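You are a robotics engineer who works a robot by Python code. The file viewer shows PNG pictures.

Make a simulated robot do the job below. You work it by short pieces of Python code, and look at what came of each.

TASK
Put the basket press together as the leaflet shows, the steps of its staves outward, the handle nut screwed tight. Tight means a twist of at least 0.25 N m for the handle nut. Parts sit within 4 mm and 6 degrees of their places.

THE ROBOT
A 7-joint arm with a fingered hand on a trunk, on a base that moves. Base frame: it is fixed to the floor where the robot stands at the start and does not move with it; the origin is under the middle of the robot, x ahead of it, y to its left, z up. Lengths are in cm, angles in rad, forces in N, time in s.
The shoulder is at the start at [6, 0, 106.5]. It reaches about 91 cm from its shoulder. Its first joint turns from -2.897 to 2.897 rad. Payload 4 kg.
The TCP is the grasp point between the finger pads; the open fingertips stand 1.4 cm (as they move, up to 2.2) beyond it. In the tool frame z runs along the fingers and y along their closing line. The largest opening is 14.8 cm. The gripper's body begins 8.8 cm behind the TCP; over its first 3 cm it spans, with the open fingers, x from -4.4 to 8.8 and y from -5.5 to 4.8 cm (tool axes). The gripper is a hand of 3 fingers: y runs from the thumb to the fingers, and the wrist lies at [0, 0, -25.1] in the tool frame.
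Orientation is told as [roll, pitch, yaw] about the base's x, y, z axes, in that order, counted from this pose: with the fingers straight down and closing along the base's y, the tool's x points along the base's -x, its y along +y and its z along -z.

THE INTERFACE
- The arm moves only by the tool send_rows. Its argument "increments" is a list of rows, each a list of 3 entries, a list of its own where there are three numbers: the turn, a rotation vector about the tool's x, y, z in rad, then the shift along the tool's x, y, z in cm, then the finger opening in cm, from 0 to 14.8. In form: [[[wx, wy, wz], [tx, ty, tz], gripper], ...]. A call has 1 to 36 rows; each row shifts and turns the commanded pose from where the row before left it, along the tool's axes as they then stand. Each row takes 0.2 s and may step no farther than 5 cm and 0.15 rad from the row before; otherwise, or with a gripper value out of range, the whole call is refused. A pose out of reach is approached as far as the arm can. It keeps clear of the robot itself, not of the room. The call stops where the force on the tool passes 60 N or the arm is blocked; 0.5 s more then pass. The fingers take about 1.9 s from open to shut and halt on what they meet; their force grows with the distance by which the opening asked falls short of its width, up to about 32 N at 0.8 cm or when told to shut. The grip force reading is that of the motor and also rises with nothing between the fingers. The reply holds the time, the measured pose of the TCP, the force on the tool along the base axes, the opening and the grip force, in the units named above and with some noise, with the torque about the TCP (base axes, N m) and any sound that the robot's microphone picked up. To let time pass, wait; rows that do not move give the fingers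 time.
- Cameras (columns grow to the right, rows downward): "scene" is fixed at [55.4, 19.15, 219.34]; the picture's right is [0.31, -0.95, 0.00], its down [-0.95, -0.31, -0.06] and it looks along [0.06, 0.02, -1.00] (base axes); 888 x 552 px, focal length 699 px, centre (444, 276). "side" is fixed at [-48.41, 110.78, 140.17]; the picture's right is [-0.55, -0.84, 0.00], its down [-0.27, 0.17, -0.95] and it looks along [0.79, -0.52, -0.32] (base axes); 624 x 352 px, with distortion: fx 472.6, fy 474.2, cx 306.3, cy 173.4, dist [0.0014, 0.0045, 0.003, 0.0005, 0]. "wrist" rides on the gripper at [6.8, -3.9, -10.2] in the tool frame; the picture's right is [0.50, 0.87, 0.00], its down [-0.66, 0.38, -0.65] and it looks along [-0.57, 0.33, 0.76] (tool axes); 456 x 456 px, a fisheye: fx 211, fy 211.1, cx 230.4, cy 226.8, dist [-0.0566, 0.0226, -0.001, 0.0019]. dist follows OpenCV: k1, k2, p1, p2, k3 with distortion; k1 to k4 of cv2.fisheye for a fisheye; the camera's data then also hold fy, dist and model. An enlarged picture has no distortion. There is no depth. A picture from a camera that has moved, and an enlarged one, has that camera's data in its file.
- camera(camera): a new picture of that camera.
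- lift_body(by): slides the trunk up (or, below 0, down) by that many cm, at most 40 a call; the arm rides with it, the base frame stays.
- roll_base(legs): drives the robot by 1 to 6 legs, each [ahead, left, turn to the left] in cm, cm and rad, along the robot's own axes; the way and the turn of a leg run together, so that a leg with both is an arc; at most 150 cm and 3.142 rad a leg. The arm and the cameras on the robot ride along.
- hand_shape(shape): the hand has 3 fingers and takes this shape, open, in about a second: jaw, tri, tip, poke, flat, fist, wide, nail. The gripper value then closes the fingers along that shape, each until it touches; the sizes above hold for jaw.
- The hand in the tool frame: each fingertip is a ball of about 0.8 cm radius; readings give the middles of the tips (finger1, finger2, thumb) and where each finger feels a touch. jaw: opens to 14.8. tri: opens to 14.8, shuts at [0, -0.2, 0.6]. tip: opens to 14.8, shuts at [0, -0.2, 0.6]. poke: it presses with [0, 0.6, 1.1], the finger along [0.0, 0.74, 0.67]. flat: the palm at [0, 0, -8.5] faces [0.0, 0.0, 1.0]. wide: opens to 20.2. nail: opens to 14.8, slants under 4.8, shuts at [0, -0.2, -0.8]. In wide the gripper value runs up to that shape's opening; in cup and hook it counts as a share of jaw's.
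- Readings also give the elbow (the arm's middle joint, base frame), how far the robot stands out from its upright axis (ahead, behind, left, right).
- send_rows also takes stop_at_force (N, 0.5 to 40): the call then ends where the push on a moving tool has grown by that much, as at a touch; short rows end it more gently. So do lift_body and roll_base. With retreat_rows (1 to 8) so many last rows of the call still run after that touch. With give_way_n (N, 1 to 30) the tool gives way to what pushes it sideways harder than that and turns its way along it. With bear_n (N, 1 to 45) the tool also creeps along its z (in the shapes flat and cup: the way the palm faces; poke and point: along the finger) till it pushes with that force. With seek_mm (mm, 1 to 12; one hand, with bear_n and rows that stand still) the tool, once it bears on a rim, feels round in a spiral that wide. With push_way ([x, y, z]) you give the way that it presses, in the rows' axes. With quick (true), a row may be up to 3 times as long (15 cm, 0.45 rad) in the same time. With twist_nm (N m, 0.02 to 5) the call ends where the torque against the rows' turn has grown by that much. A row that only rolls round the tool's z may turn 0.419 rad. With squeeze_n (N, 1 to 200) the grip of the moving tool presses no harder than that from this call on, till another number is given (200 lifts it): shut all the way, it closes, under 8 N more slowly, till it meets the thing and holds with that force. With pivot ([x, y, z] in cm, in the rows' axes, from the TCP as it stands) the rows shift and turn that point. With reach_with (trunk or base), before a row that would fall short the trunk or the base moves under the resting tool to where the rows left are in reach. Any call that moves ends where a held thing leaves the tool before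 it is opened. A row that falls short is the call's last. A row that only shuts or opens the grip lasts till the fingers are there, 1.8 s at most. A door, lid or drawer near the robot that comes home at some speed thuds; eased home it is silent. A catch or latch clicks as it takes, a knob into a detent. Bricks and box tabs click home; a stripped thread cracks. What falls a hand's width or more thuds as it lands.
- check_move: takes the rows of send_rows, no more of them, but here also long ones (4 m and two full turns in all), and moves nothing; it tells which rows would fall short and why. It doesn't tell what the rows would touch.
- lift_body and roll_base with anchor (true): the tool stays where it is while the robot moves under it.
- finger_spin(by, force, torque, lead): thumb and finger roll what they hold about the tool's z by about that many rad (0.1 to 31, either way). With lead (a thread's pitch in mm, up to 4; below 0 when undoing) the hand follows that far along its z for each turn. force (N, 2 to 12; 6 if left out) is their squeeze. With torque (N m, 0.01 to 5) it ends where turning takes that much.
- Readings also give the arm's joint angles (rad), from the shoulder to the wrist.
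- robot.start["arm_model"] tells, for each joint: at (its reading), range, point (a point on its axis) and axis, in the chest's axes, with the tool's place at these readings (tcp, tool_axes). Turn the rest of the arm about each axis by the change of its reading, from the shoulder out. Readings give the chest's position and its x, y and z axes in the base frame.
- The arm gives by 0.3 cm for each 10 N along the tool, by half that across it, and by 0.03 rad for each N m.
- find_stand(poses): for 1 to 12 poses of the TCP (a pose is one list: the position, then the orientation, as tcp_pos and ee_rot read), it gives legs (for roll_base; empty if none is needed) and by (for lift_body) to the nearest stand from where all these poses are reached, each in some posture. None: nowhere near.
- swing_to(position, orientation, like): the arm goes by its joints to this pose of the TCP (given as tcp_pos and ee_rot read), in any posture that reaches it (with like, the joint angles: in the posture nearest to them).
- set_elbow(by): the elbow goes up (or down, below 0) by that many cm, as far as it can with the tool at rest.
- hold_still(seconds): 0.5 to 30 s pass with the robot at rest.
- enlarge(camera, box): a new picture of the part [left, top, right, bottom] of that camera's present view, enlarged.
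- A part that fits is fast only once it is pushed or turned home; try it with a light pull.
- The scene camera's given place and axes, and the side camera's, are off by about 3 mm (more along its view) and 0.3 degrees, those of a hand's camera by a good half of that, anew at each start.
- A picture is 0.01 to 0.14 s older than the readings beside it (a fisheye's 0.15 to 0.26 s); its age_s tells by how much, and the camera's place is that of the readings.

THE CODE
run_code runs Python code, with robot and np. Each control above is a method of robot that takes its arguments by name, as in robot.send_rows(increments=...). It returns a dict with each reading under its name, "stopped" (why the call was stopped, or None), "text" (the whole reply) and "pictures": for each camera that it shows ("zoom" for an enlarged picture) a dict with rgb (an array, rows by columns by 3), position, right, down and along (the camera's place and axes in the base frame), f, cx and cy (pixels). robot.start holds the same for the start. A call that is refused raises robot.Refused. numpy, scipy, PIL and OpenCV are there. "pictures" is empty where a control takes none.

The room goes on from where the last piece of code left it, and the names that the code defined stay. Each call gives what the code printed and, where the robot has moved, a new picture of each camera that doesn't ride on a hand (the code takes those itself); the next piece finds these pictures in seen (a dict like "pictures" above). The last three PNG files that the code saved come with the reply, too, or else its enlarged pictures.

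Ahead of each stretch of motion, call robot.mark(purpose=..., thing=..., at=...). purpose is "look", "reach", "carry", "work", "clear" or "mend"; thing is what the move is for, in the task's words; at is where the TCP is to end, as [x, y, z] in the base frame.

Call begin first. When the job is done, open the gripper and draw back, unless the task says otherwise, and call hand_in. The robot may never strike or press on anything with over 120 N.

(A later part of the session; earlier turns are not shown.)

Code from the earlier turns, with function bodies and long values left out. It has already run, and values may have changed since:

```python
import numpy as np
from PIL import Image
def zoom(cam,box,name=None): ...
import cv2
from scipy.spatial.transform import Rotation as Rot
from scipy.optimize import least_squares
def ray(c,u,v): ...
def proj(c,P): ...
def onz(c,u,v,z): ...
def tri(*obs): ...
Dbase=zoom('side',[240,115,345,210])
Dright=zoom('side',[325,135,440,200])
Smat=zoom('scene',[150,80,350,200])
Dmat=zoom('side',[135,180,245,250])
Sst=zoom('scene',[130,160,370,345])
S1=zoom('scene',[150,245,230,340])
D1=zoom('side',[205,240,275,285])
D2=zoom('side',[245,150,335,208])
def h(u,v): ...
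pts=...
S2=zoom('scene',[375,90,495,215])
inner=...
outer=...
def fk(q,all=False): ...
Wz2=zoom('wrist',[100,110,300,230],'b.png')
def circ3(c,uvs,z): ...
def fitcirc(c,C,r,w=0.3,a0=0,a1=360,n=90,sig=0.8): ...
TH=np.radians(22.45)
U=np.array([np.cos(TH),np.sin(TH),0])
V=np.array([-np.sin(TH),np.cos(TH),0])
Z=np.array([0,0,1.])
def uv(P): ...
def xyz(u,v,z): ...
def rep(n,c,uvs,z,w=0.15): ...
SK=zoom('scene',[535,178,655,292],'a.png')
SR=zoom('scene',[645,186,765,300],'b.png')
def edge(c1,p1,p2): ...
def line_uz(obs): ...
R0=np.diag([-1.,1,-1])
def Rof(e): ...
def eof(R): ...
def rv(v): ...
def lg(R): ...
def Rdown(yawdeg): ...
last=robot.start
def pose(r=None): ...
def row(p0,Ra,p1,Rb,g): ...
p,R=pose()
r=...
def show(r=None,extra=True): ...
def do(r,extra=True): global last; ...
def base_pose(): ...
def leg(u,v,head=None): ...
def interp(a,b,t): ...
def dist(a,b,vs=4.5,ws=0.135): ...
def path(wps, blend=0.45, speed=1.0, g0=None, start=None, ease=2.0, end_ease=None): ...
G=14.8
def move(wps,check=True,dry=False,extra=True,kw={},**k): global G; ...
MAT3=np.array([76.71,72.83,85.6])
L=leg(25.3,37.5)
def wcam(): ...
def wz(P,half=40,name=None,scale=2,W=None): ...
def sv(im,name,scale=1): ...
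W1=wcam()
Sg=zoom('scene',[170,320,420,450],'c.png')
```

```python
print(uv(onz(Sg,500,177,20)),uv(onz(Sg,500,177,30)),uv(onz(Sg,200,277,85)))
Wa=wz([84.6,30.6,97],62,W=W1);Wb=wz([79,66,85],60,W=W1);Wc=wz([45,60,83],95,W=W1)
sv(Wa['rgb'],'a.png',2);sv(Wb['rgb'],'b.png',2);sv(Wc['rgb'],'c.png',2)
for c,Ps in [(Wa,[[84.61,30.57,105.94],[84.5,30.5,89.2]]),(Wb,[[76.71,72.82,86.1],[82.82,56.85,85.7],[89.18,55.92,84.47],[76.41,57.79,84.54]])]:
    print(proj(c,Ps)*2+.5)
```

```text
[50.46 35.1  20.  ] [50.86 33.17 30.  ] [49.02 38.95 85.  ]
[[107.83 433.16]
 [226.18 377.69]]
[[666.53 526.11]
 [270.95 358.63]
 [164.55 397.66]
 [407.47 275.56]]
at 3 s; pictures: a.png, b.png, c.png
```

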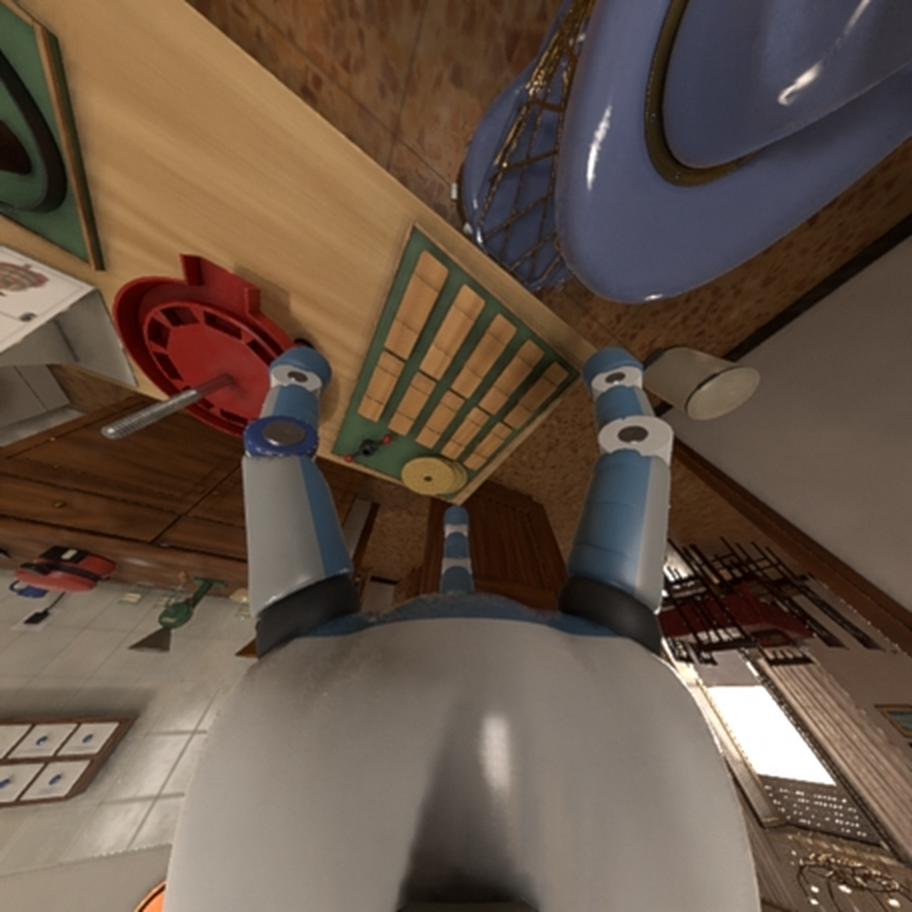

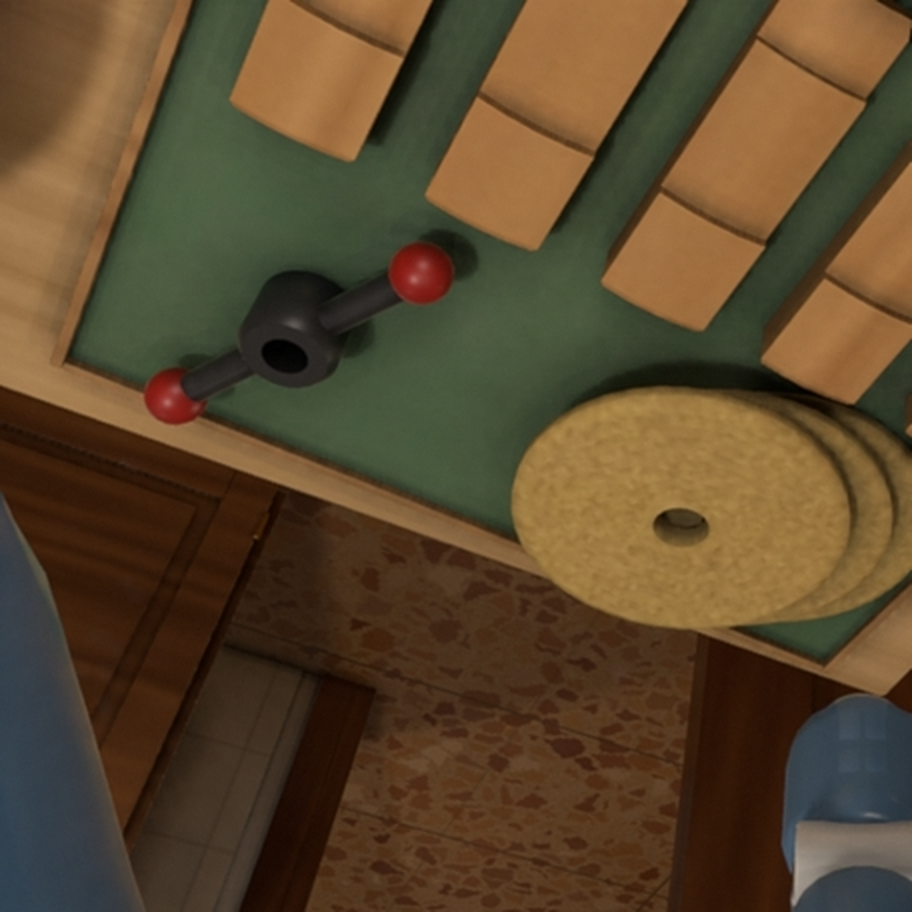

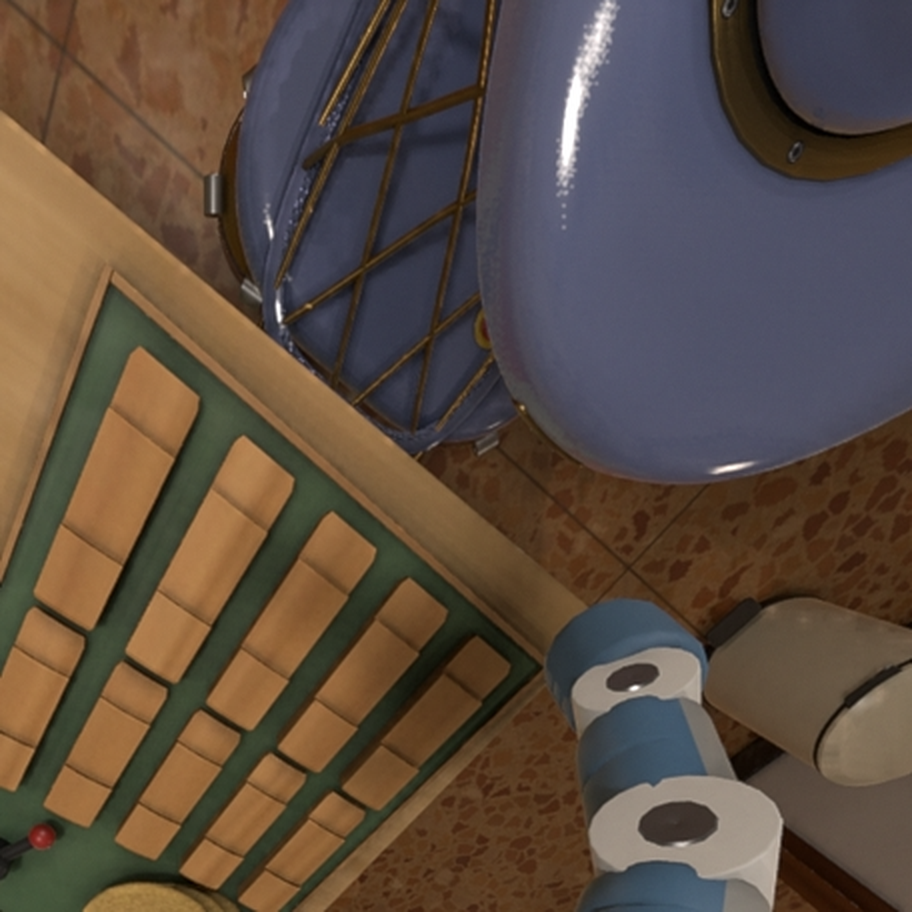

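```python
Wa=wz([84.61,30.57,105.94],10,W=W1);Wd=wz([84.5,30.5,89.2],30,W=W1);We=wz([52,52,84],38,W=W1)
sv(Wa['rgb'],'a.png',1);sv(Wd['rgb'],'b.png',2);sv(We['rgb'],'c.png',2)
print(Wa['f'],Wd['f'],We['f'],proj(Wa,[84.61,30.57,105.94]))
```

```text
1194.8 560.8 942.5 [[250.12 235.8 ]]
at 3 s; pictures: a.png, b.png, c.png
```

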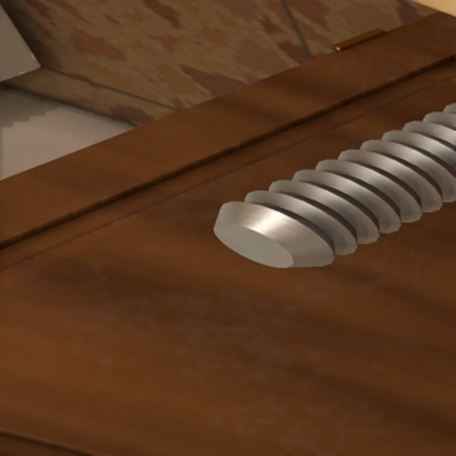

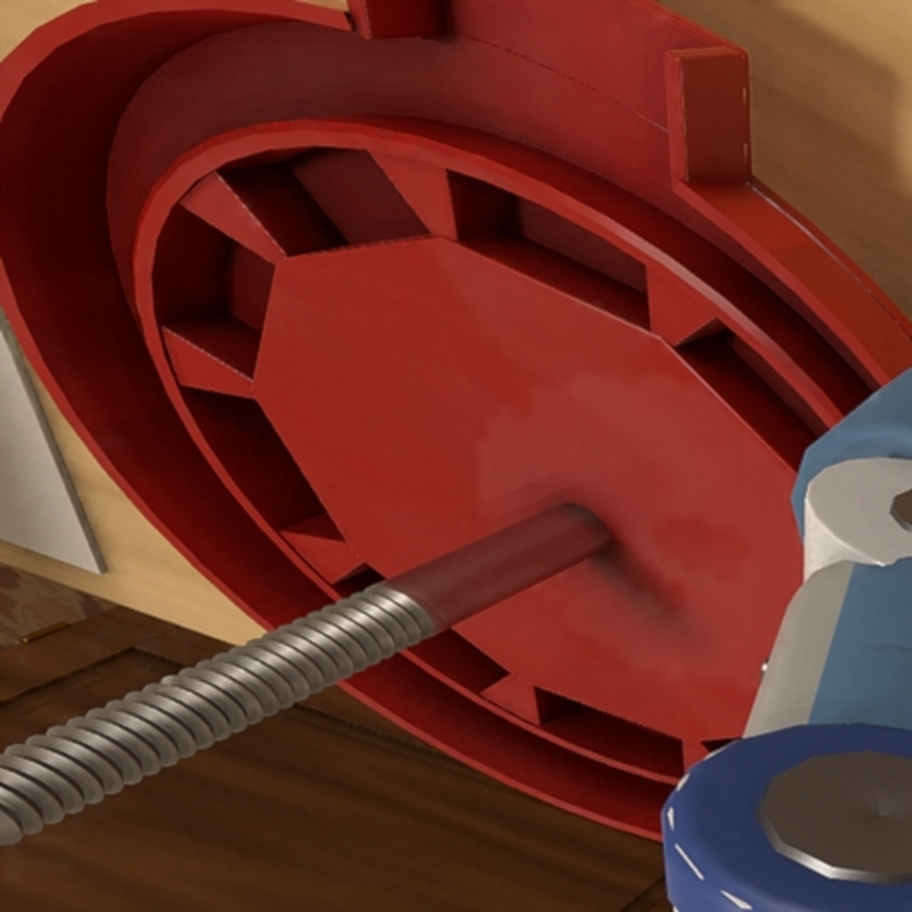

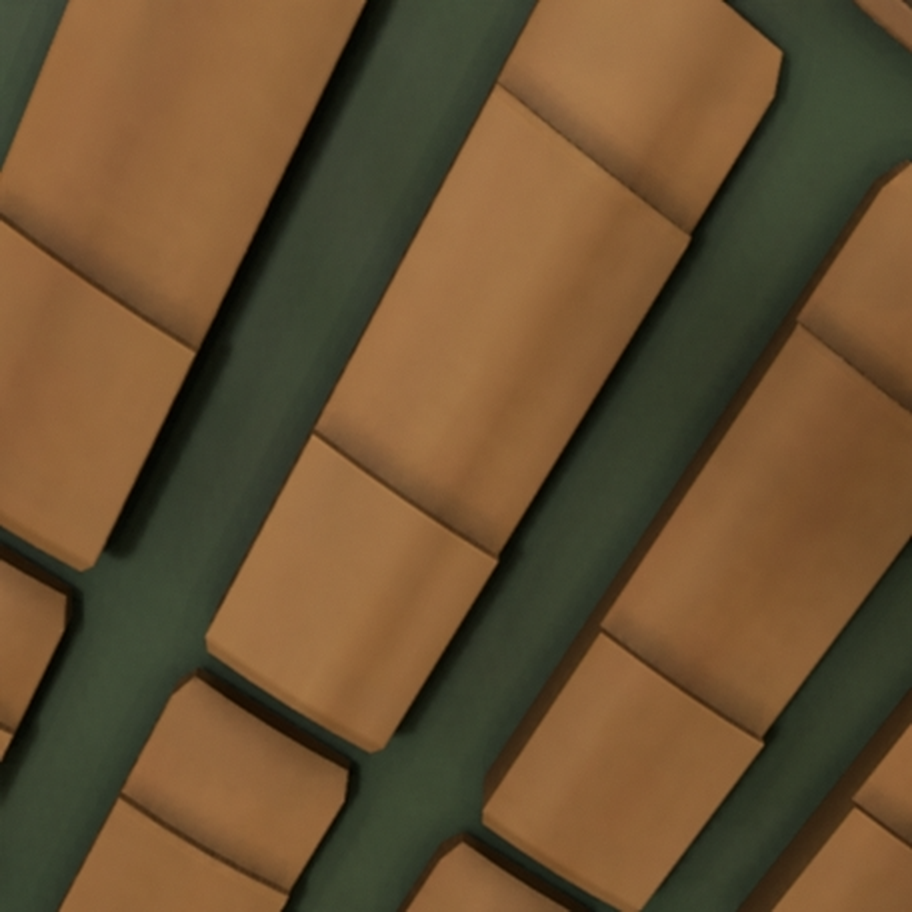

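```python
OBS=[]  # (camtype, camdict-without-rgb, name, u, v, sigma_cm_at_target)
def lite(c): return {k:v for k,v in c.items() if k!='rgb'}
def ob(t,c,n,u,v,s=0.04): OBS.append((t,lite(c),n,float(u),float(v),s))
def ob2(t,c,n,u,v,s=0.04): ob(t,c,n,*h(u,v),s)
def corr(c,x):
    # x: offset (3, camera axes, cm) and turn (3, camera axes, rad)
    A=np.array([c['right'],c['down'],c['along']],float).T
    uu,_,vt=np.linalg.svd(A);A=uu@vt
    d=dict(c);d['position']=np.array(c['position'],float)+A@x[:3];A=A@rv(x[3:]);d['right'],d['down'],d['along']=A.T;return d
CAL={'scene':np.zeros(6),'side':np.zeros(6),'wrist':np.zeros(6)}
PRI={'scene':np.array([.3,.3,.6,.005,.005,.005]),'side':np.array([.3,.3,.6,.005,.005,.005]),'wrist':np.array([.17,.17,.3,.003,.003,.003])}
FEAT={}
def bundle(verbose=True):
    names=sorted({o[2] for o in OBS});names=[n for n in names if sum(o[2]==n for o in OBS)>1]
    obs=[o for o in OBS if o[2] in names]
    P0=[tri(*[(corr(o[1],CAL[o[0]]),o[3],o[4]) for o in obs if o[2]==n])[0] for n in names]
    views=sorted({tuple(np.round(o[1]['position'],0)) for o in obs if o[0]=='wrist'})
    T=['scene','side','wrist'];nv=len(views)
    pre=[]
    for o in obs:
        c=o[1];A=np.array([c['right'],c['down'],c['along']],float).T;uu,_,vt=np.linalg.svd(A);A=uu@vt
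        cc=dict(c);cc['right'],cc['down'],cc['along']=np.eye(3);cc['position']=np.zeros(3)
        pre.append((T.index(o[0]),views.index(tuple(np.round(c['position'],0))) if o[0]=='wrist' else -1,names.index(o[2]),np.array(c['position'],float),A,ray(cc,o[3],o[4])[1],o[5]))
    ti,vi,ni,po,AA,dd,sg=[np.array(a) for a in zip(*pre)]
    def res(x,raw=False):
        cal=x[:18].reshape(3,6);vw=np.vstack([x[18:18+6*nv].reshape(nv,6),np.zeros(6)]);P=x[18+6*nv:].reshape(-1,3)
        xx=cal[ti]+vw[vi];o=po+np.einsum('nij,nj->ni',AA,xx[:,:3]);d=np.einsum('nij,nj->ni',AA,Rot.from_rotvec(xx[:,3:]).apply(dd))
        e=np.cross(P[ni]-o,d)
        if raw: return np.linalg.norm(e,axis=1)
        return np.r_[(e/sg[:,None]).ravel(),np.concatenate([cal[i]/PRI[t] for i,t in enumerate(T)]),(vw[:-1]/np.array([.04,.04,.04,.001,.001,.001])).ravel()]
    s=least_squares(res,np.r_[np.concatenate([CAL[t] for t in T]),np.zeros(6*nv),np.ravel(P0)],loss='soft_l1',f_scale=2.5,x_scale='jac')
    sd=np.sqrt(np.diag(np.linalg.inv(s.jac.T@s.jac)))
    for i,t in enumerate(T): CAL[t]=s.x[6*i:6*i+6];print(t,CAL[t][:3],np.degrees(CAL[t][3:]),'+-',sd[6*i:6*i+3],np.degrees(sd[6*i+3:6*i+6]))
    e=res(s.x,True)
    for i,n in enumerate(names):
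        FEAT[n]=s.x[18+6*nv+3*i:21+6*nv+3*i]
        if verbose is True or (verbose and n in verbose): print(n,FEAT[n],'+-',sd[18+6*nv+3*i:21+6*nv+3*i],e[ni==i])
    print('rms',np.sqrt((e**2).mean()).round(3),'max',e.max().round(3))
def cs(c): return corr(c,CAL['scene'])
def cd(c): return corr(c,CAL['side'])
def cw(c): return corr(c,CAL['wrist'])
ob2('scene',S2,'sp',867.5,333);ob('side',Dbase,'sp',291,28.5,.08);ob('wrist',Wa,'sp',254,245)
ob('scene',Smat,'mat3',*proj(Smat,[76.71,72.82,86.1])[0]);ob('side',Dmat,'mat3',243.5,166.5,.06);ob2('wrist',Wb,'mat3',681,527)
ob('scene',Smat,'nut',681,206);ob('side',Dmat,'nut',462,85,.06);ob2('wrist',Wb,'nut',284,355)
ob('scene',Smat,'ball1',753,86);ob('side',Dmat,'ball1',436.5,70,.06);ob2('wrist',Wb,'ball1',175,395)
ob('scene',Smat,'ball2',620,344);ob('side',Dmat,'ball2',491,138,.06);ob2('wrist',Wb,'ball2',422,273)
for n,a,b,c in [('w',[74.56,-4.81,83.3],(311,224),(232.5,386)),('b1',[80.64,0.87,85.3],(192,187),(248.5,428)),('b2',[82.87,-7.58,85.3],(263,159),(197.5,419.5))]:
    ob('scene',SK,n,*proj(SK,a)[0]);ob('side',Dright,n,*b,.07);ob('wrist',Wz2,n,*c,.1)
ob('scene',SR,'hub',*proj(SR,[85.09,-24.81,87.4])[0]);ob('side',Dright,'hub',416,87,.07)
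for k in ['s1topL','s1topR','s2botL','s2botR','s1botL','s1botR']:
    ob('scene',S1,'F5'+k,*pts[k][0],.06);ob2('side',D1,'F5'+k,*pts[k][1],.06)
for n,a,b in [('F2a',(586,353),(314,432)),('F2b',(517.5,355),(499,560)),('F2c',(590,460),(497,83)),('F2d',(521,462),(690,237))]:
    ob('scene',Sst,n,*a,.06);ob2('wrist',We,n,*b)
for (k,i,j),b in {('i',5,0):(457,241),('i',5,1):(651,331),('o',5,0):(447,169),('o',5,1):(646,260),('i',4,1):(431,237),('i',4,0):(287,256),('o',4,0):(217,172),('o',4,1):(366,150),('i',3,1):(276,264),('i',3,0):(253,381),('o',3,1):(178,203),('o',3,0):(162,326)}.items():
    ob2('wrist',Wd,f'{k}{i}{j}',*b,.06)
for (k,i,j),b in {('i',6,1):(606,346),('i',7,0):(584,346),('o',6,1):(629,369),('o',7,0):(560,369)}.items(): ob2('side',D2,f'{k}{i}{j}',*b,.08)
for i in range(10):
    for j in range(2): ob2('scene',S2,f'i{i}{j}',*inner[i][j],.06);ob2('scene',S2,f'o{i}{j}',*outer[i][j],.06)
bundle()
```

```text
scene [-0.1   0.03  0.01] [-0.12 -0.15 -0.11] +- [0.25 0.26 0.29] [0.14 0.12 0.11]
side [-0.05  0.01 -0.77] [ 0.02  0.18 -0.09] +- [0.24 0.27 0.32] [0.12 0.12 0.12]
wrist [-0.06 -0.05 -0.07] [-0.08  0.05 -0.02] +- [0.16 0.15 0.24] [0.13 0.14 0.12]
F2a [53.49 48.79 84.27] +- [0.24 0.21 0.43] [0.02 0.01]
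F2b [52.   52.99 84.31] +- [0.23 0.22 0.48] [0.01 0.  ]
F2c [47.02 46.47 83.79] +- [0.22 0.2  0.56] [0.05 0.02]
F2d [45.53 50.55 84.36] +- [0.22 0.24 0.78] [0.03 0.01]
F5s1botL [44.9  72.67 84.33] +- [0.23 0.21 0.26] [0.01 0.01]
F5s1botR [46.39 68.55 84.3 ] +- [0.23 0.21 0.26] [0. 0.]
F5s1topL [44.9  72.7  84.76] +- [0.23 0.21 0.26] [0.01 0.01]
F5s1topR [46.4  68.54 84.76] +- [0.23 0.21 0.26] [0. 0.]
F5s2botL [38.44 70.38 83.87] +- [0.22 0.2  0.26] [0. 0.]
F5s2botR [39.92 66.26 83.88] +- [0.22 0.2  0.26] [0.01 0.01]
b1 [80.18  1.3  85.61] +- [0.29 0.24 0.29] [0.   0.01 0.01]
b2 [82.4  -7.12 85.62] +- [0.3  0.25 0.29] [0.01 0.02 0.02]
ball1 [88.51 56.03 84.74] +- [0.29 0.24 0.29] [0.01 0.02 0.02]
ball2 [75.77 57.93 84.78] +- [0.26 0.23 0.27] [0.03 0.02 0.03]
hub [ 84.63 -24.24  87.81] +- [0.32 0.27 0.32] [0.   0.01]
i30 [86.99 23.12 89.31] +- [0.29 0.23 0.29] [0. 0.]
i31 [82.43 22.68 89.26] +- [0.28 0.23 0.29] [0.01 0.01]
i40 [81.88 22.84 89.31] +- [0.28 0.23 0.29] [0.01 0.01]
i41 [78.01 25.15 89.32] +- [0.27 0.22 0.29] [0.04 0.04]
i50 [77.59 25.64 89.29] +- [0.27 0.22 0.29] [0. 0.]
i51 [75.86 29.84 89.23] +- [0.27 0.22 0.29] [0.01 0.01]
i61 [76.75 34.85 89.41] +- [0.27 0.22 0.27] [0.01 0.01]
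i70 [77.06 35.32 89.41] +- [0.27 0.22 0.27] [0.05 0.03]
mat3 [76.14 73.09 86.35] +- [0.26 0.24 0.28] [0.01 0.02 0.01]
nut [82.17 56.98 85.92] +- [0.27 0.24 0.28] [0.02 0.03 0.03]
o30 [87.23 21.09 89.26] +- [0.29 0.23 0.29] [0.02 0.02]
o31 [82.62 20.69 89.33] +- [0.28 0.23 0.29] [0.01 0.01]
o40 [80.85 21.15 89.29] +- [0.28 0.23 0.29] [0.01 0.01]
o41 [76.93 23.48 89.34] +- [0.27 0.22 0.29] [0.01 0.01]
o50 [75.77 24.88 89.25] +- [0.27 0.22 0.29] [0.02 0.02]
o51 [73.97 29.03 89.17] +- [0.27 0.22 0.29] [0.02 0.02]
o61 [74.81 35.31 89.41] +- [0.26 0.22 0.27] [0.01 0.01]
o70 [75.83 36.85 89.4 ] +- [0.26 0.22 0.27] [0.02 0.01]
sp [ 84.1   30.86 106.35] +- [0.25 0.21 0.25] [0.01 0.08 0.02]
w [74.13 -4.4  83.53] +- [0.29 0.24 0.29] [0.01 0.02 0.07]
rms 0.021 max 0.084
at 3 s; pictures: none, as the robot has not moved
```

```python
do(robot.roll_base(legs=[leg(26.9,38.2)]))
do(robot.lift_body(by=8.5))
do(robot.hand_shape(shape='wide'));G=last['gripper_width']
M3=FEAT['mat3'].copy();print(uv(M3))
P=move([(M3+[0,0,4.5]-0.3*U,Rdown(0),16.8)],dry=True)
```

```text
t 4.0 stop: None | tcp [ 49.58  50.97 116.09] uv [ 65.29  28.17 116.09] rot [0.001, 0.0, 0.393] F [-0.3, 0.0, 0.1] T [0.0, 0.01, 0.01] w 14.79 gf 0.1
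  tips [[7.09, 4.1, 0.57], [-7.05, 4.11, 0.59], [0.02, -8.11, 0.61]] q [-0.674, -0.117, -0.888, 1.728, -0.091, 1.487, -1.775] chest uv [ 26.95  38.32 106.48] head 0.06 [10.07, 45.28, 0.395]
t 5.6 stop: None | tcp [ 49.44  50.98 124.45] uv [ 65.16  28.24 124.45] rot [0.001, 0.0, 0.393] F [-0.6, 0.2, -0.4] T [0.06, -0.01, 0.01] w 14.79 gf 0.1
  tips [[7.09, 4.1, 0.57], [-7.05, 4.11, 0.59], [0.02, -8.11, 0.61]] q [-0.684, -0.117, -0.897, 1.731, -0.093, 1.485, -1.772] chest uv [ 26.88  38.24 114.87] head 0.06 [10.07, 45.27, 0.395]
t 6.5 stop: None | tcp [ 49.44  50.97 124.49] uv [ 65.16  28.23 124.49] rot [0.001, 0.0, 0.393] F [-0.8, -0.9, -0.8] T [-0.02, -0.03, 0.02] w 20.08 gf 0.0
  tips [[9.45, 5.5, -1.26], [-9.57, 5.52, -1.17], [0.0, -10.82, -1.35]] q [-0.682, -0.119, -0.895, 1.73, -0.093, 1.485, -1.772] chest uv [ 26.88  38.24 114.87] head 0.06 [10.07, 45.27, 0.395]
[98.28 38.47 86.35]
ok 13 rows
at 6 s; pictures: scene, side
```

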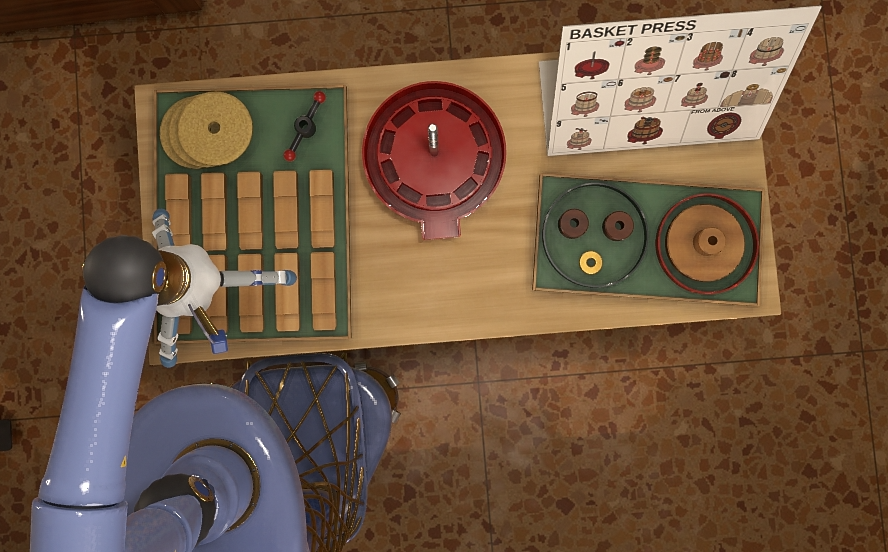

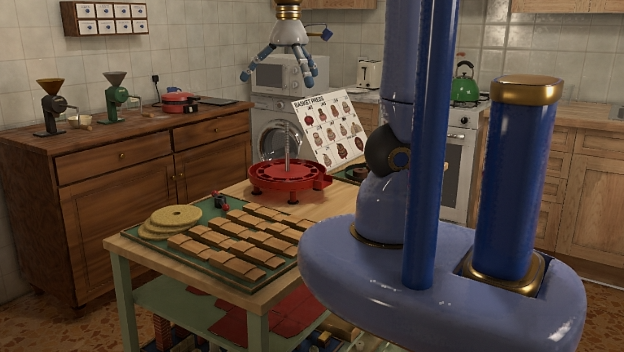

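```python
move([(M3+[0,0,4.0],Rdown(0),16.8)])
W2=wcam();sv(W2['rgb'],'a.png',2)
Wm=wz(M3,25,'b.png',1,W=W2)
print(proj(cw(Wm),M3))
```

```text
t 10.1 stop: None | tcp [76.25 72.81 90.4 ] uv [98.28 38.17 90.4 ] rot [0.001, 0.0, 0.393] F [0.2, 0.0, 0.4] T [0.04, 0.01, 0.0] w 16.83 gf 0.0
  tips [[8.04, 4.68, -0.02], [-8.03, 4.62, -0.05], [-0.01, -9.25, -0.09]] q [-0.148, 1.333, -0.588, 0.56, 0.588, 1.339, -1.73] chest uv [ 26.9   38.24 114.9 ] head 0.06 [10.07, 45.27, 0.395]
  >> joints allow a turn about the tool's z of : [4.712, -1.396]
[[229.16 243.63]]
at 10 s; pictures: scene, side, a.png, b.png
```

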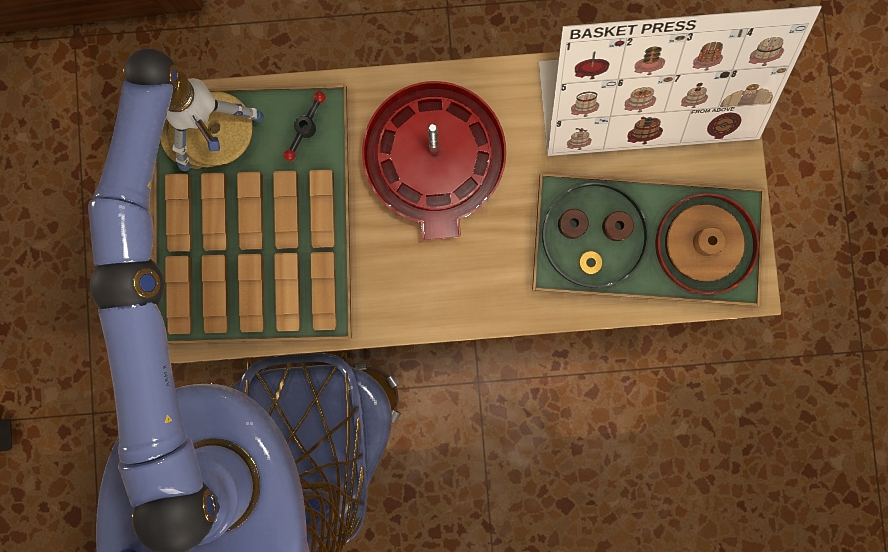

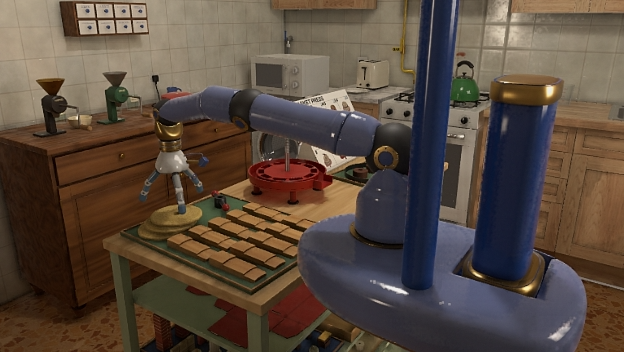

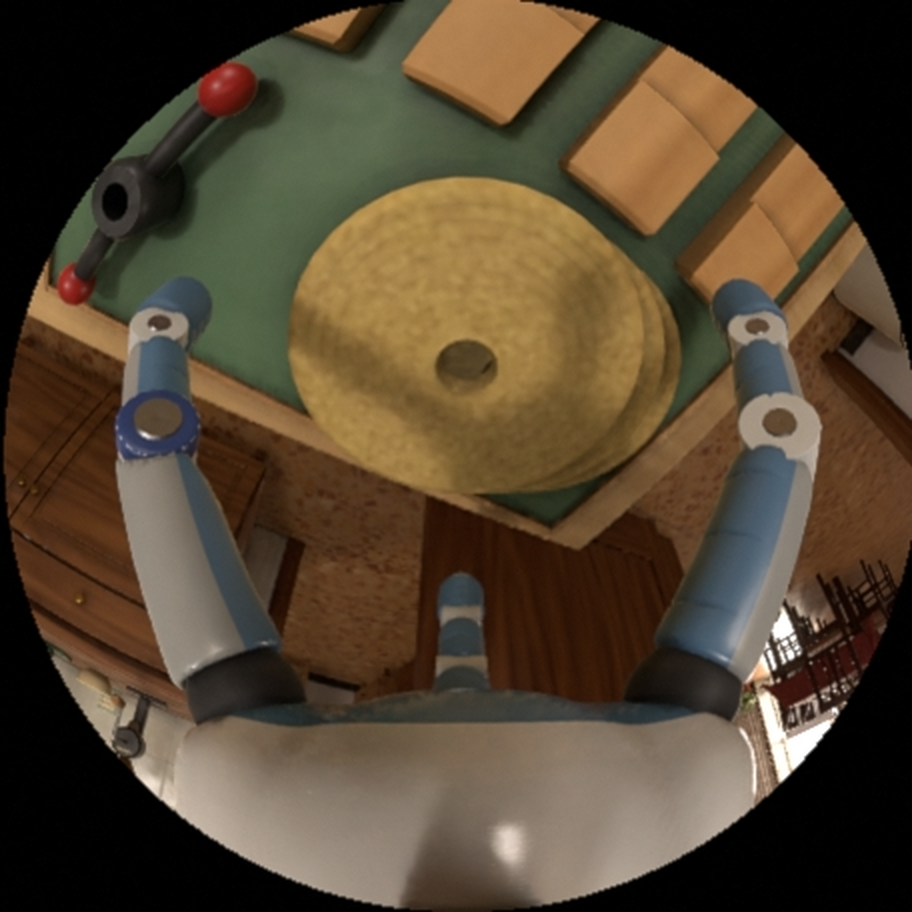

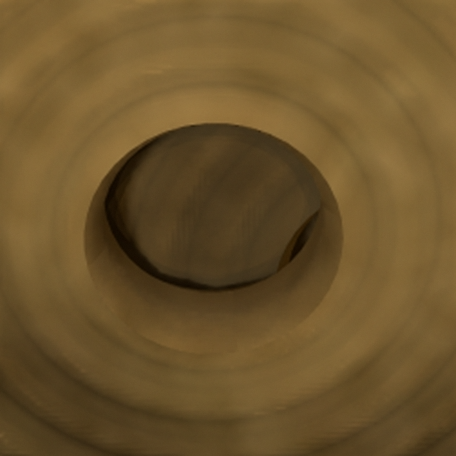

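```python
def tile(ims,name,cols=2):
    h_=max(i.shape[0] for i in ims);w_=max(i.shape[1] for i in ims);rows=(len(ims)+cols-1)//cols
    T=np.zeros((h_*rows,w_*cols,3),np.uint8)
    for k,i in enumerate(ims): T[(k//cols)*h_:(k//cols)*h_+i.shape[0],(k%cols)*w_:(k%cols)*w_+i.shape[1]]=i
    Image.fromarray(T).save(name)
def draw(c,curves,col=(0,255,0),im=None,scale=1,r=1):
    im=(c['rgb'] if im is None else im).copy()
    if scale!=1 and im.shape[0]==c['rgb'].shape[0]: im=np.array(Image.fromarray(im).resize((int(im.shape[1]*scale),int(im.shape[0]*scale)),Image.LANCZOS)).copy()
    for P in curves:
        for q in (proj(c,P)+.5)*scale-.5:
            if np.all(np.abs(q)<5000): cv2.circle(im,tuple(np.round(q*16).astype(int)),int(r*16),col,-1,cv2.LINE_AA,4)
    return im
def circle(C,r,n=48): a=np.linspace(0,2*np.pi,n,endpoint=False);return np.array(C)+r*np.c_[np.cos(a),np.sin(a),0*a]
def ballfit(c):
    im=c['rgb'].astype(float);m=((im[...,0]>1.9*im[...,1])&(im[...,0]>40)).astype(np.uint8)
    m=cv2.morphologyEx(m,cv2.MORPH_CLOSE,np.ones((5,5),np.uint8))
    cn=max(cv2.findContours(m,cv2.RETR_EXTERNAL,cv2.CHAIN_APPROX_NONE)[0],key=cv2.contourArea)
    hull=cv2.convexHull(cn)[:,0];D=np.array([ray(c,*p)[1] for p in hull.astype(float)])
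    d0=D.mean(0);s=least_squares(lambda x:D@x-1,d0/np.mean(D@d0),loss='cauchy',f_scale=1e-4).x
    return proj(c,c['position']+s/np.linalg.norm(s)*30)[0],np.arccos(1/np.linalg.norm(s))
C_,r_,e_=fitcirc(cw(Wm),M3+[0.03,-0.1,0],1.2,0.25);print(C_,r_,e_)
ob('wrist',Wm,'mat3',*proj(cw(Wm),C_)[0],.03)
Wn=wz(FEAT['nut'],14,W=W2);Wq=wz(FEAT['ball2'],22,W=W2);Wr=wz(FEAT['ball1'],14,W=W2)
Cn,rn,en=fitcirc(cw(Wn),FEAT['nut'],0.85,0.25);print(Cn,rn,en)
b2,a2=ballfit(Wq);b1,a1=ballfit(Wr);print(b2,a2,b1,a1)
ims=[draw(cw(Wm),[circle(C_,r_)]),draw(cw(Wn),[circle(Cn,rn)]),draw(cw(Wq),[FEAT['ball2']],r=3),draw(cw(Wr),[FEAT['ball1']],r=3)]
tile(ims,'a.png')
```

```text
[76.26 73.   86.35] 1.216 0.001
[82.37 56.65 85.92] 0.887 0.006
[354.11 191.68] 0.06220139549819594 [235.5  246.96] 0.04558188433005557
at 10 s; pictures: a.png
```

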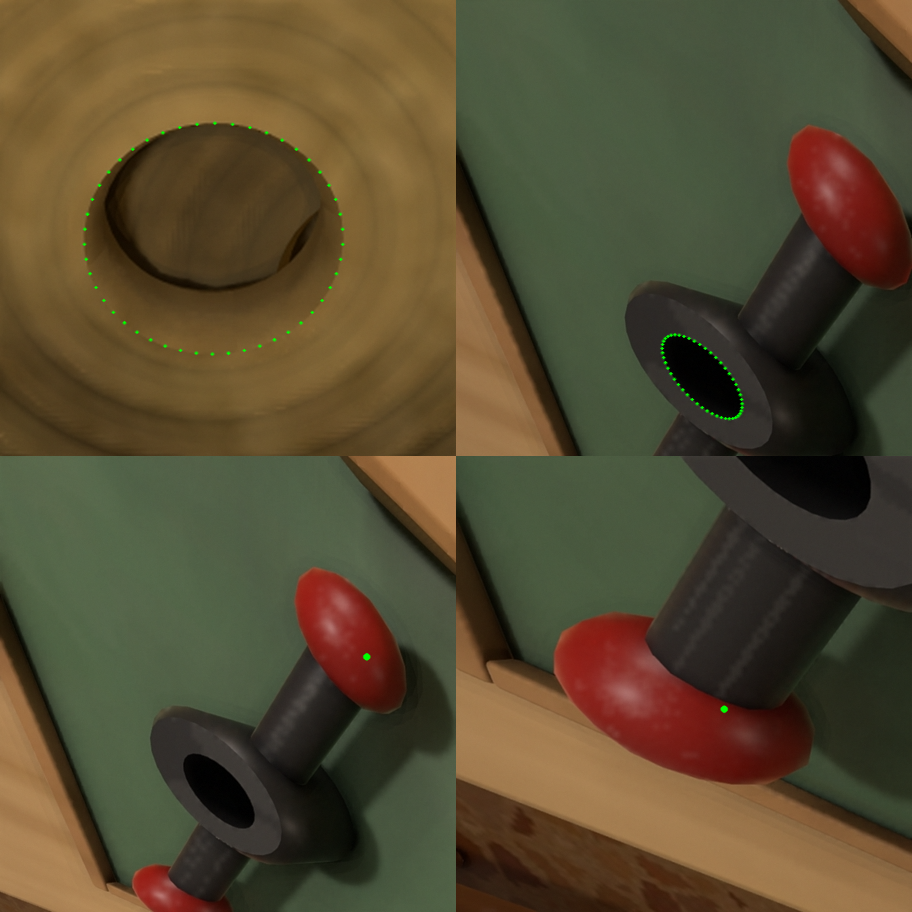

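```python
ob('wrist',Wn,'nut',*proj(cw(Wn),Cn)[0],.03);ob('wrist',Wq,'ball2',*b2,.03);ob('wrist',Wr,'ball1',*b1,.03)
bundle(['mat3','nut','ball1','ball2','sp','F5s1topL','i50'])
M3=FEAT['mat3'].copy()
Wf=wz(M3+1.5*V,105,W=W2)
im=draw(cw(Wf),[circle(M3-[0,0,.6],7.3,90)],scale=2)
sv(im,'a.png')
im=draw(cd(Dmat),[circle(M3-[0,0,.6],7.3,90),circle(M3,6.7,60)],scale=2)
sv(im,'b.png')
```

```text
scene [-0.09  0.07  0.02] [-0.12 -0.13 -0.04] +- [0.25 0.26 0.27] [0.12 0.11 0.09]
side [-0.07 -0.03 -0.48] [0.09 0.23 0.01] +- [0.22 0.27 0.25] [0.11 0.1  0.11]
wrist [-0.   -0.08 -0.16] [-0.17 -0.07 -0.04] +- [0.16 0.15 0.24] [0.08 0.1  0.11]
F5s1topL [44.95 72.54 85.  ] +- [0.18 0.17 0.22] [0.01 0.01]
ball1 [88.44 55.85 85.05] +- [0.2  0.19 0.24] [0.01 0.04 0.01 0.01]
ball2 [75.74 57.76 85.05] +- [0.19 0.18 0.23] [0.03 0.02 0.03 0.01]
i50 [77.53 25.54 89.51] +- [0.21 0.18 0.26] [0. 0.]
mat3 [76.12 72.88 86.62] +- [0.18 0.18 0.23] [0.01 0.01 0.01 0.  ]
nut [82.11 56.8  86.21] +- [0.19 0.18 0.23] [0.04 0.02 0.03 0.01]
sp [ 84.02  30.74 106.55] +- [0.19 0.18 0.23] [0.02 0.09 0.01]
rms 0.022 max 0.088
at 10 s; pictures: a.png, b.png
```

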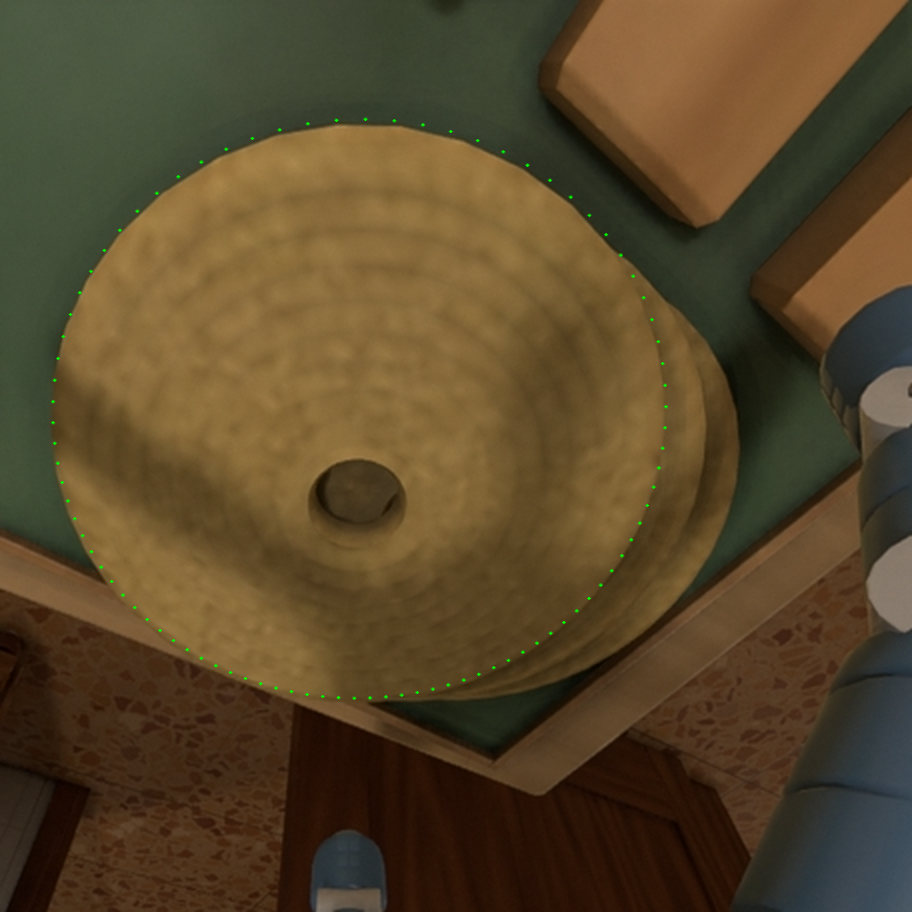

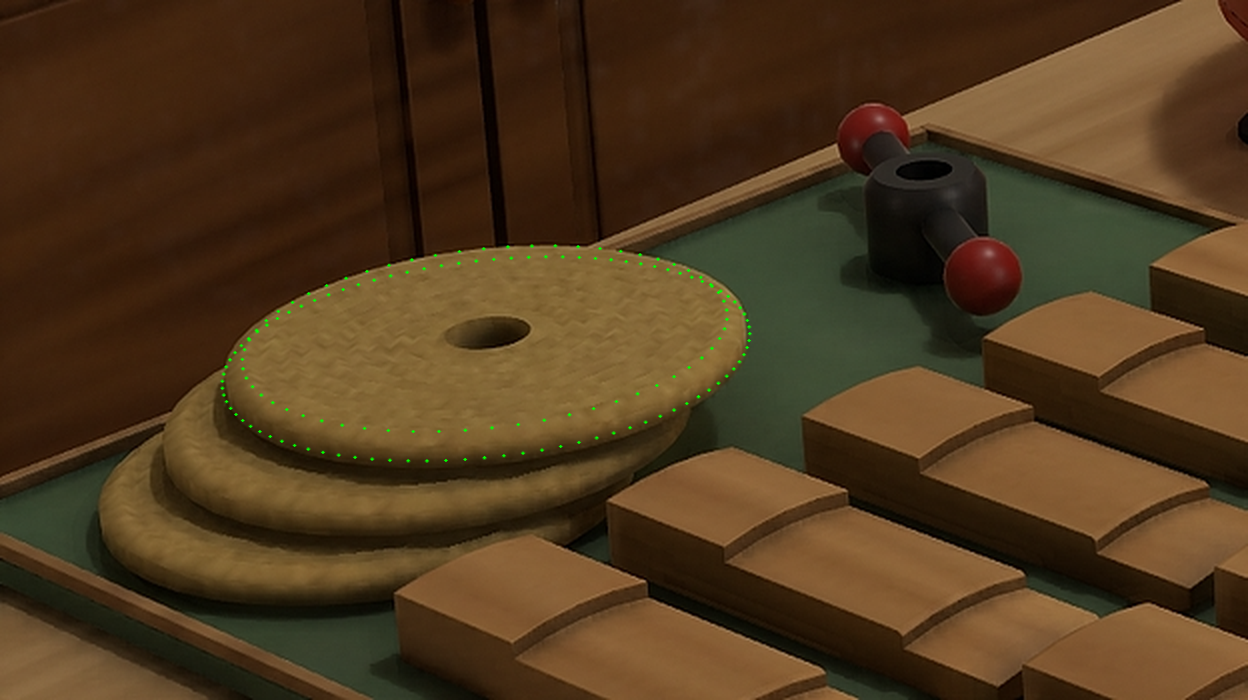

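```python
def grip(g,n=1,extra=True,**kw):
    global G
    r=do(robot.send_rows(increments=[[[0,0,0],[0,0,0],float(g)]]*n,**kw),extra);G=g;return r
move([([M3[0],M3[1],86.65],Rdown(0),16.0)],speed=0.4,kw=dict(stop_at_force=4))
if not last['stopped']:
    grip(13.4,squeeze_n=10)
    W=wcam();sv(W['rgb'],'a.png',2)
```

```text
t 12.0 stop: None | tcp [76.17 73.05 86.63] uv [98.29 38.43 86.63] rot [0.001, 0.0, 0.393] F [0.4, 0.2, -0.1] T [0.0, -0.01, 0.0] w 15.89 gf 0.0
  tips [[7.67, 4.38, 0.33], [-7.69, 4.39, 0.31], [0.06, -8.79, 0.18]] q [-0.147, 1.393, -0.571, 0.55, 0.586, 1.285, -1.723] chest uv [ 26.9   38.24 114.9 ] head 0.06 [10.07, 45.27, 0.395]
  >> joints allow a turn about the tool's z of : [4.712, -1.396]
t 13.5 stop: None | tcp [76.16 73.01 86.75] uv [98.27 38.39 86.75] rot [0.001, 0.0, 0.393] F [0.6, 1.0, 1.2] T [-0.05, -0.02, 0.02] w 13.77 gf 9.9
  tips [[6.3, 3.51, 0.76], [-6.21, 3.45, 0.75], [-0.02, -8.0, 0.58]] q [-0.147, 1.393, -0.571, 0.55, 0.586, 1.285, -1.723] chest uv [ 26.89  38.25 114.9 ] head 0.06 [10.07, 45.27, 0.395]
  >> mean force : [-0.28, 0.43, 0.23]
  >> touch : [[6.08, 3.42, 0.68], [-6.04, 3.41, 0.8], [0.19, -7.57, 0.59]]
  >> joints allow a turn about the tool's z of : [4.712, -1.396]
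at 13 s; pictures: scene, side, a.png
```

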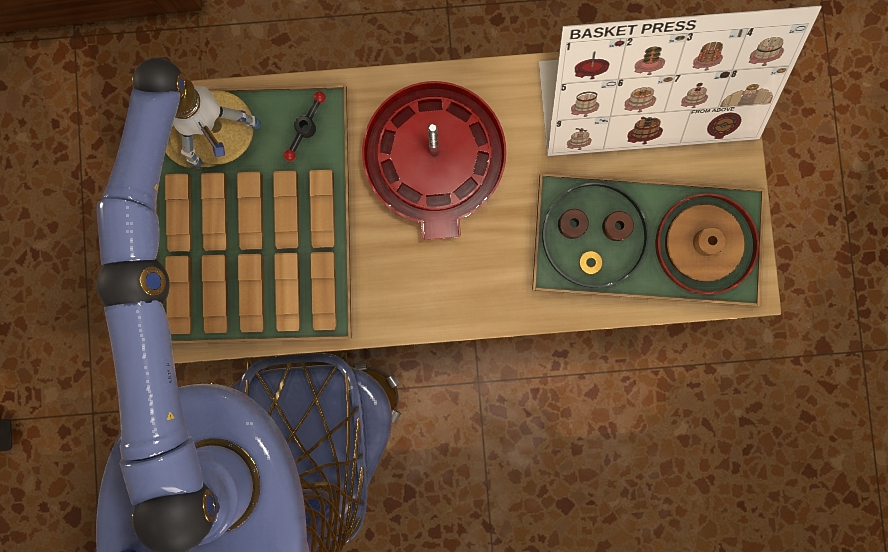

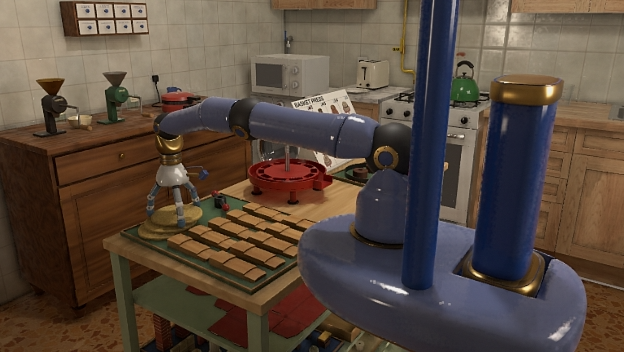

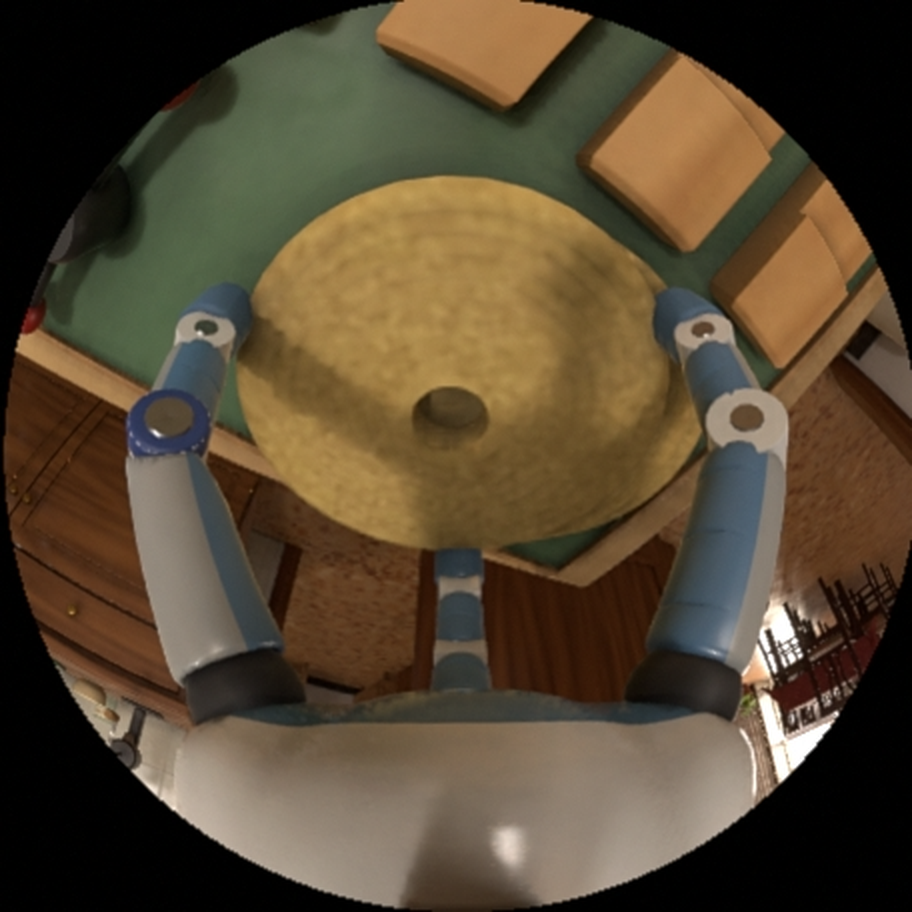

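```python
SP=FEAT['sp'].copy();print(uv(SP))
robot.mark(purpose='carry',thing='first mat',at=[SP[0],SP[1],98.8])
p,R=pose()
tg=SP+18.2*V+0.4*V;tg[2]=109.3
move([(p+[0,0,5]-0.3*U,R,13.4),(tg,Rdown(0),13.4)],speed=0.8)
W=wcam();sv(W['rgb'],'a.png',1)
```

```text
[ 89.39  -3.68 106.55]
t 14.7 stop: stopped in row 4: the held thing left the tool; the commanded pose is now the measured one | tcp [75.95 72.87 90.14] uv [98.02 38.34 90.14] rot [-0.001, 0.0, 0.393] F [-0.2, 0.4, 1.1] T [0.03, -0.01, -0.03] w 13.13 gf 0.0
  tips [[6.35, 3.7, 0.62], [-6.54, 3.69, 0.57], [0.06, -7.46, 0.63]] q [-0.166, 1.314, -0.581, 0.62, 0.583, 1.306, -1.742] chest uv [ 26.9   38.24 115.1 ] head 0.06 [10.08, 45.28, 0.395]
  >> joints allow a turn about the tool's z of : [4.887, -1.396]
  >> stopped in row 4 : the held thing left the tool; the commanded pose is now the measured one
at 15 s; pictures: scene, side, a.png
```

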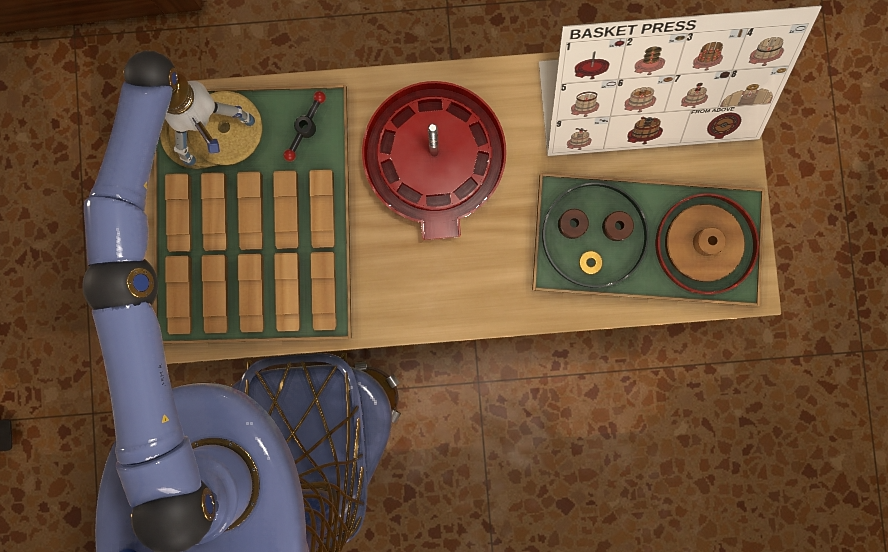

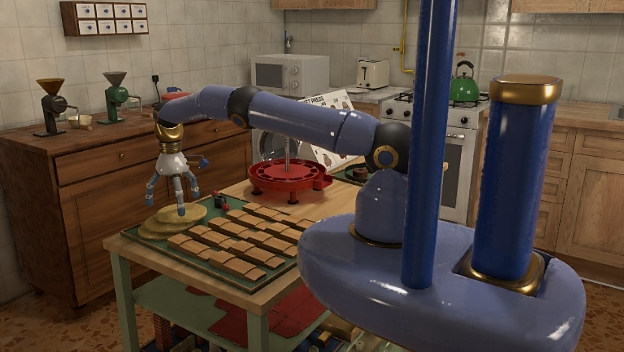

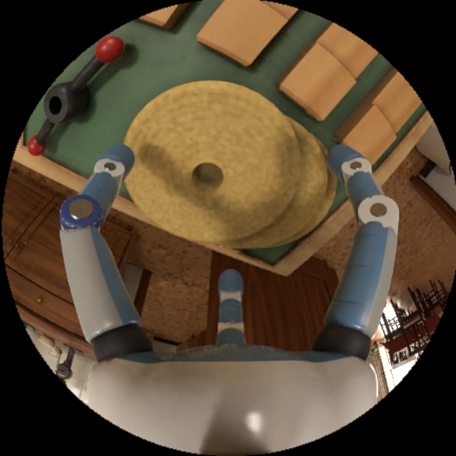

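```python
def tipsW(r=None):
    r=r or last;p,R=pose(r);return p+np.array(r['fingertips'])@R.T
def sphere_outline(c,P,r,n=36):
    d=P-c['position'];L=np.linalg.norm(d);d=d/L;a=np.cross(d,[0.3,0.2,1]);a/=np.linalg.norm(a);b=np.cross(d,a);t=np.linspace(0,2*np.pi,n,endpoint=False)
    return P-d*r*r/L+r*np.sqrt(1-r*r/L/L)*(np.outer(np.cos(t),a)+np.outer(np.sin(t),b))
Dh=zoom('side',[135,170,215,242]);T=tipsW()
sv(draw(cd(Dh),[sphere_outline(cd(Dh),t,0.8,20) for t in T],scale=2.5),'a.png')
W3=wcam();zs=[wz(t,26,W=W3) for t in T]
tile([draw(cw(z_),[sphere_outline(cw(z_),t,0.8)]) for z_,t in zip(zs,T)]+[W3['rgb']],'b.png')
```

```text
at 15 s; pictures: a.png, b.png
```

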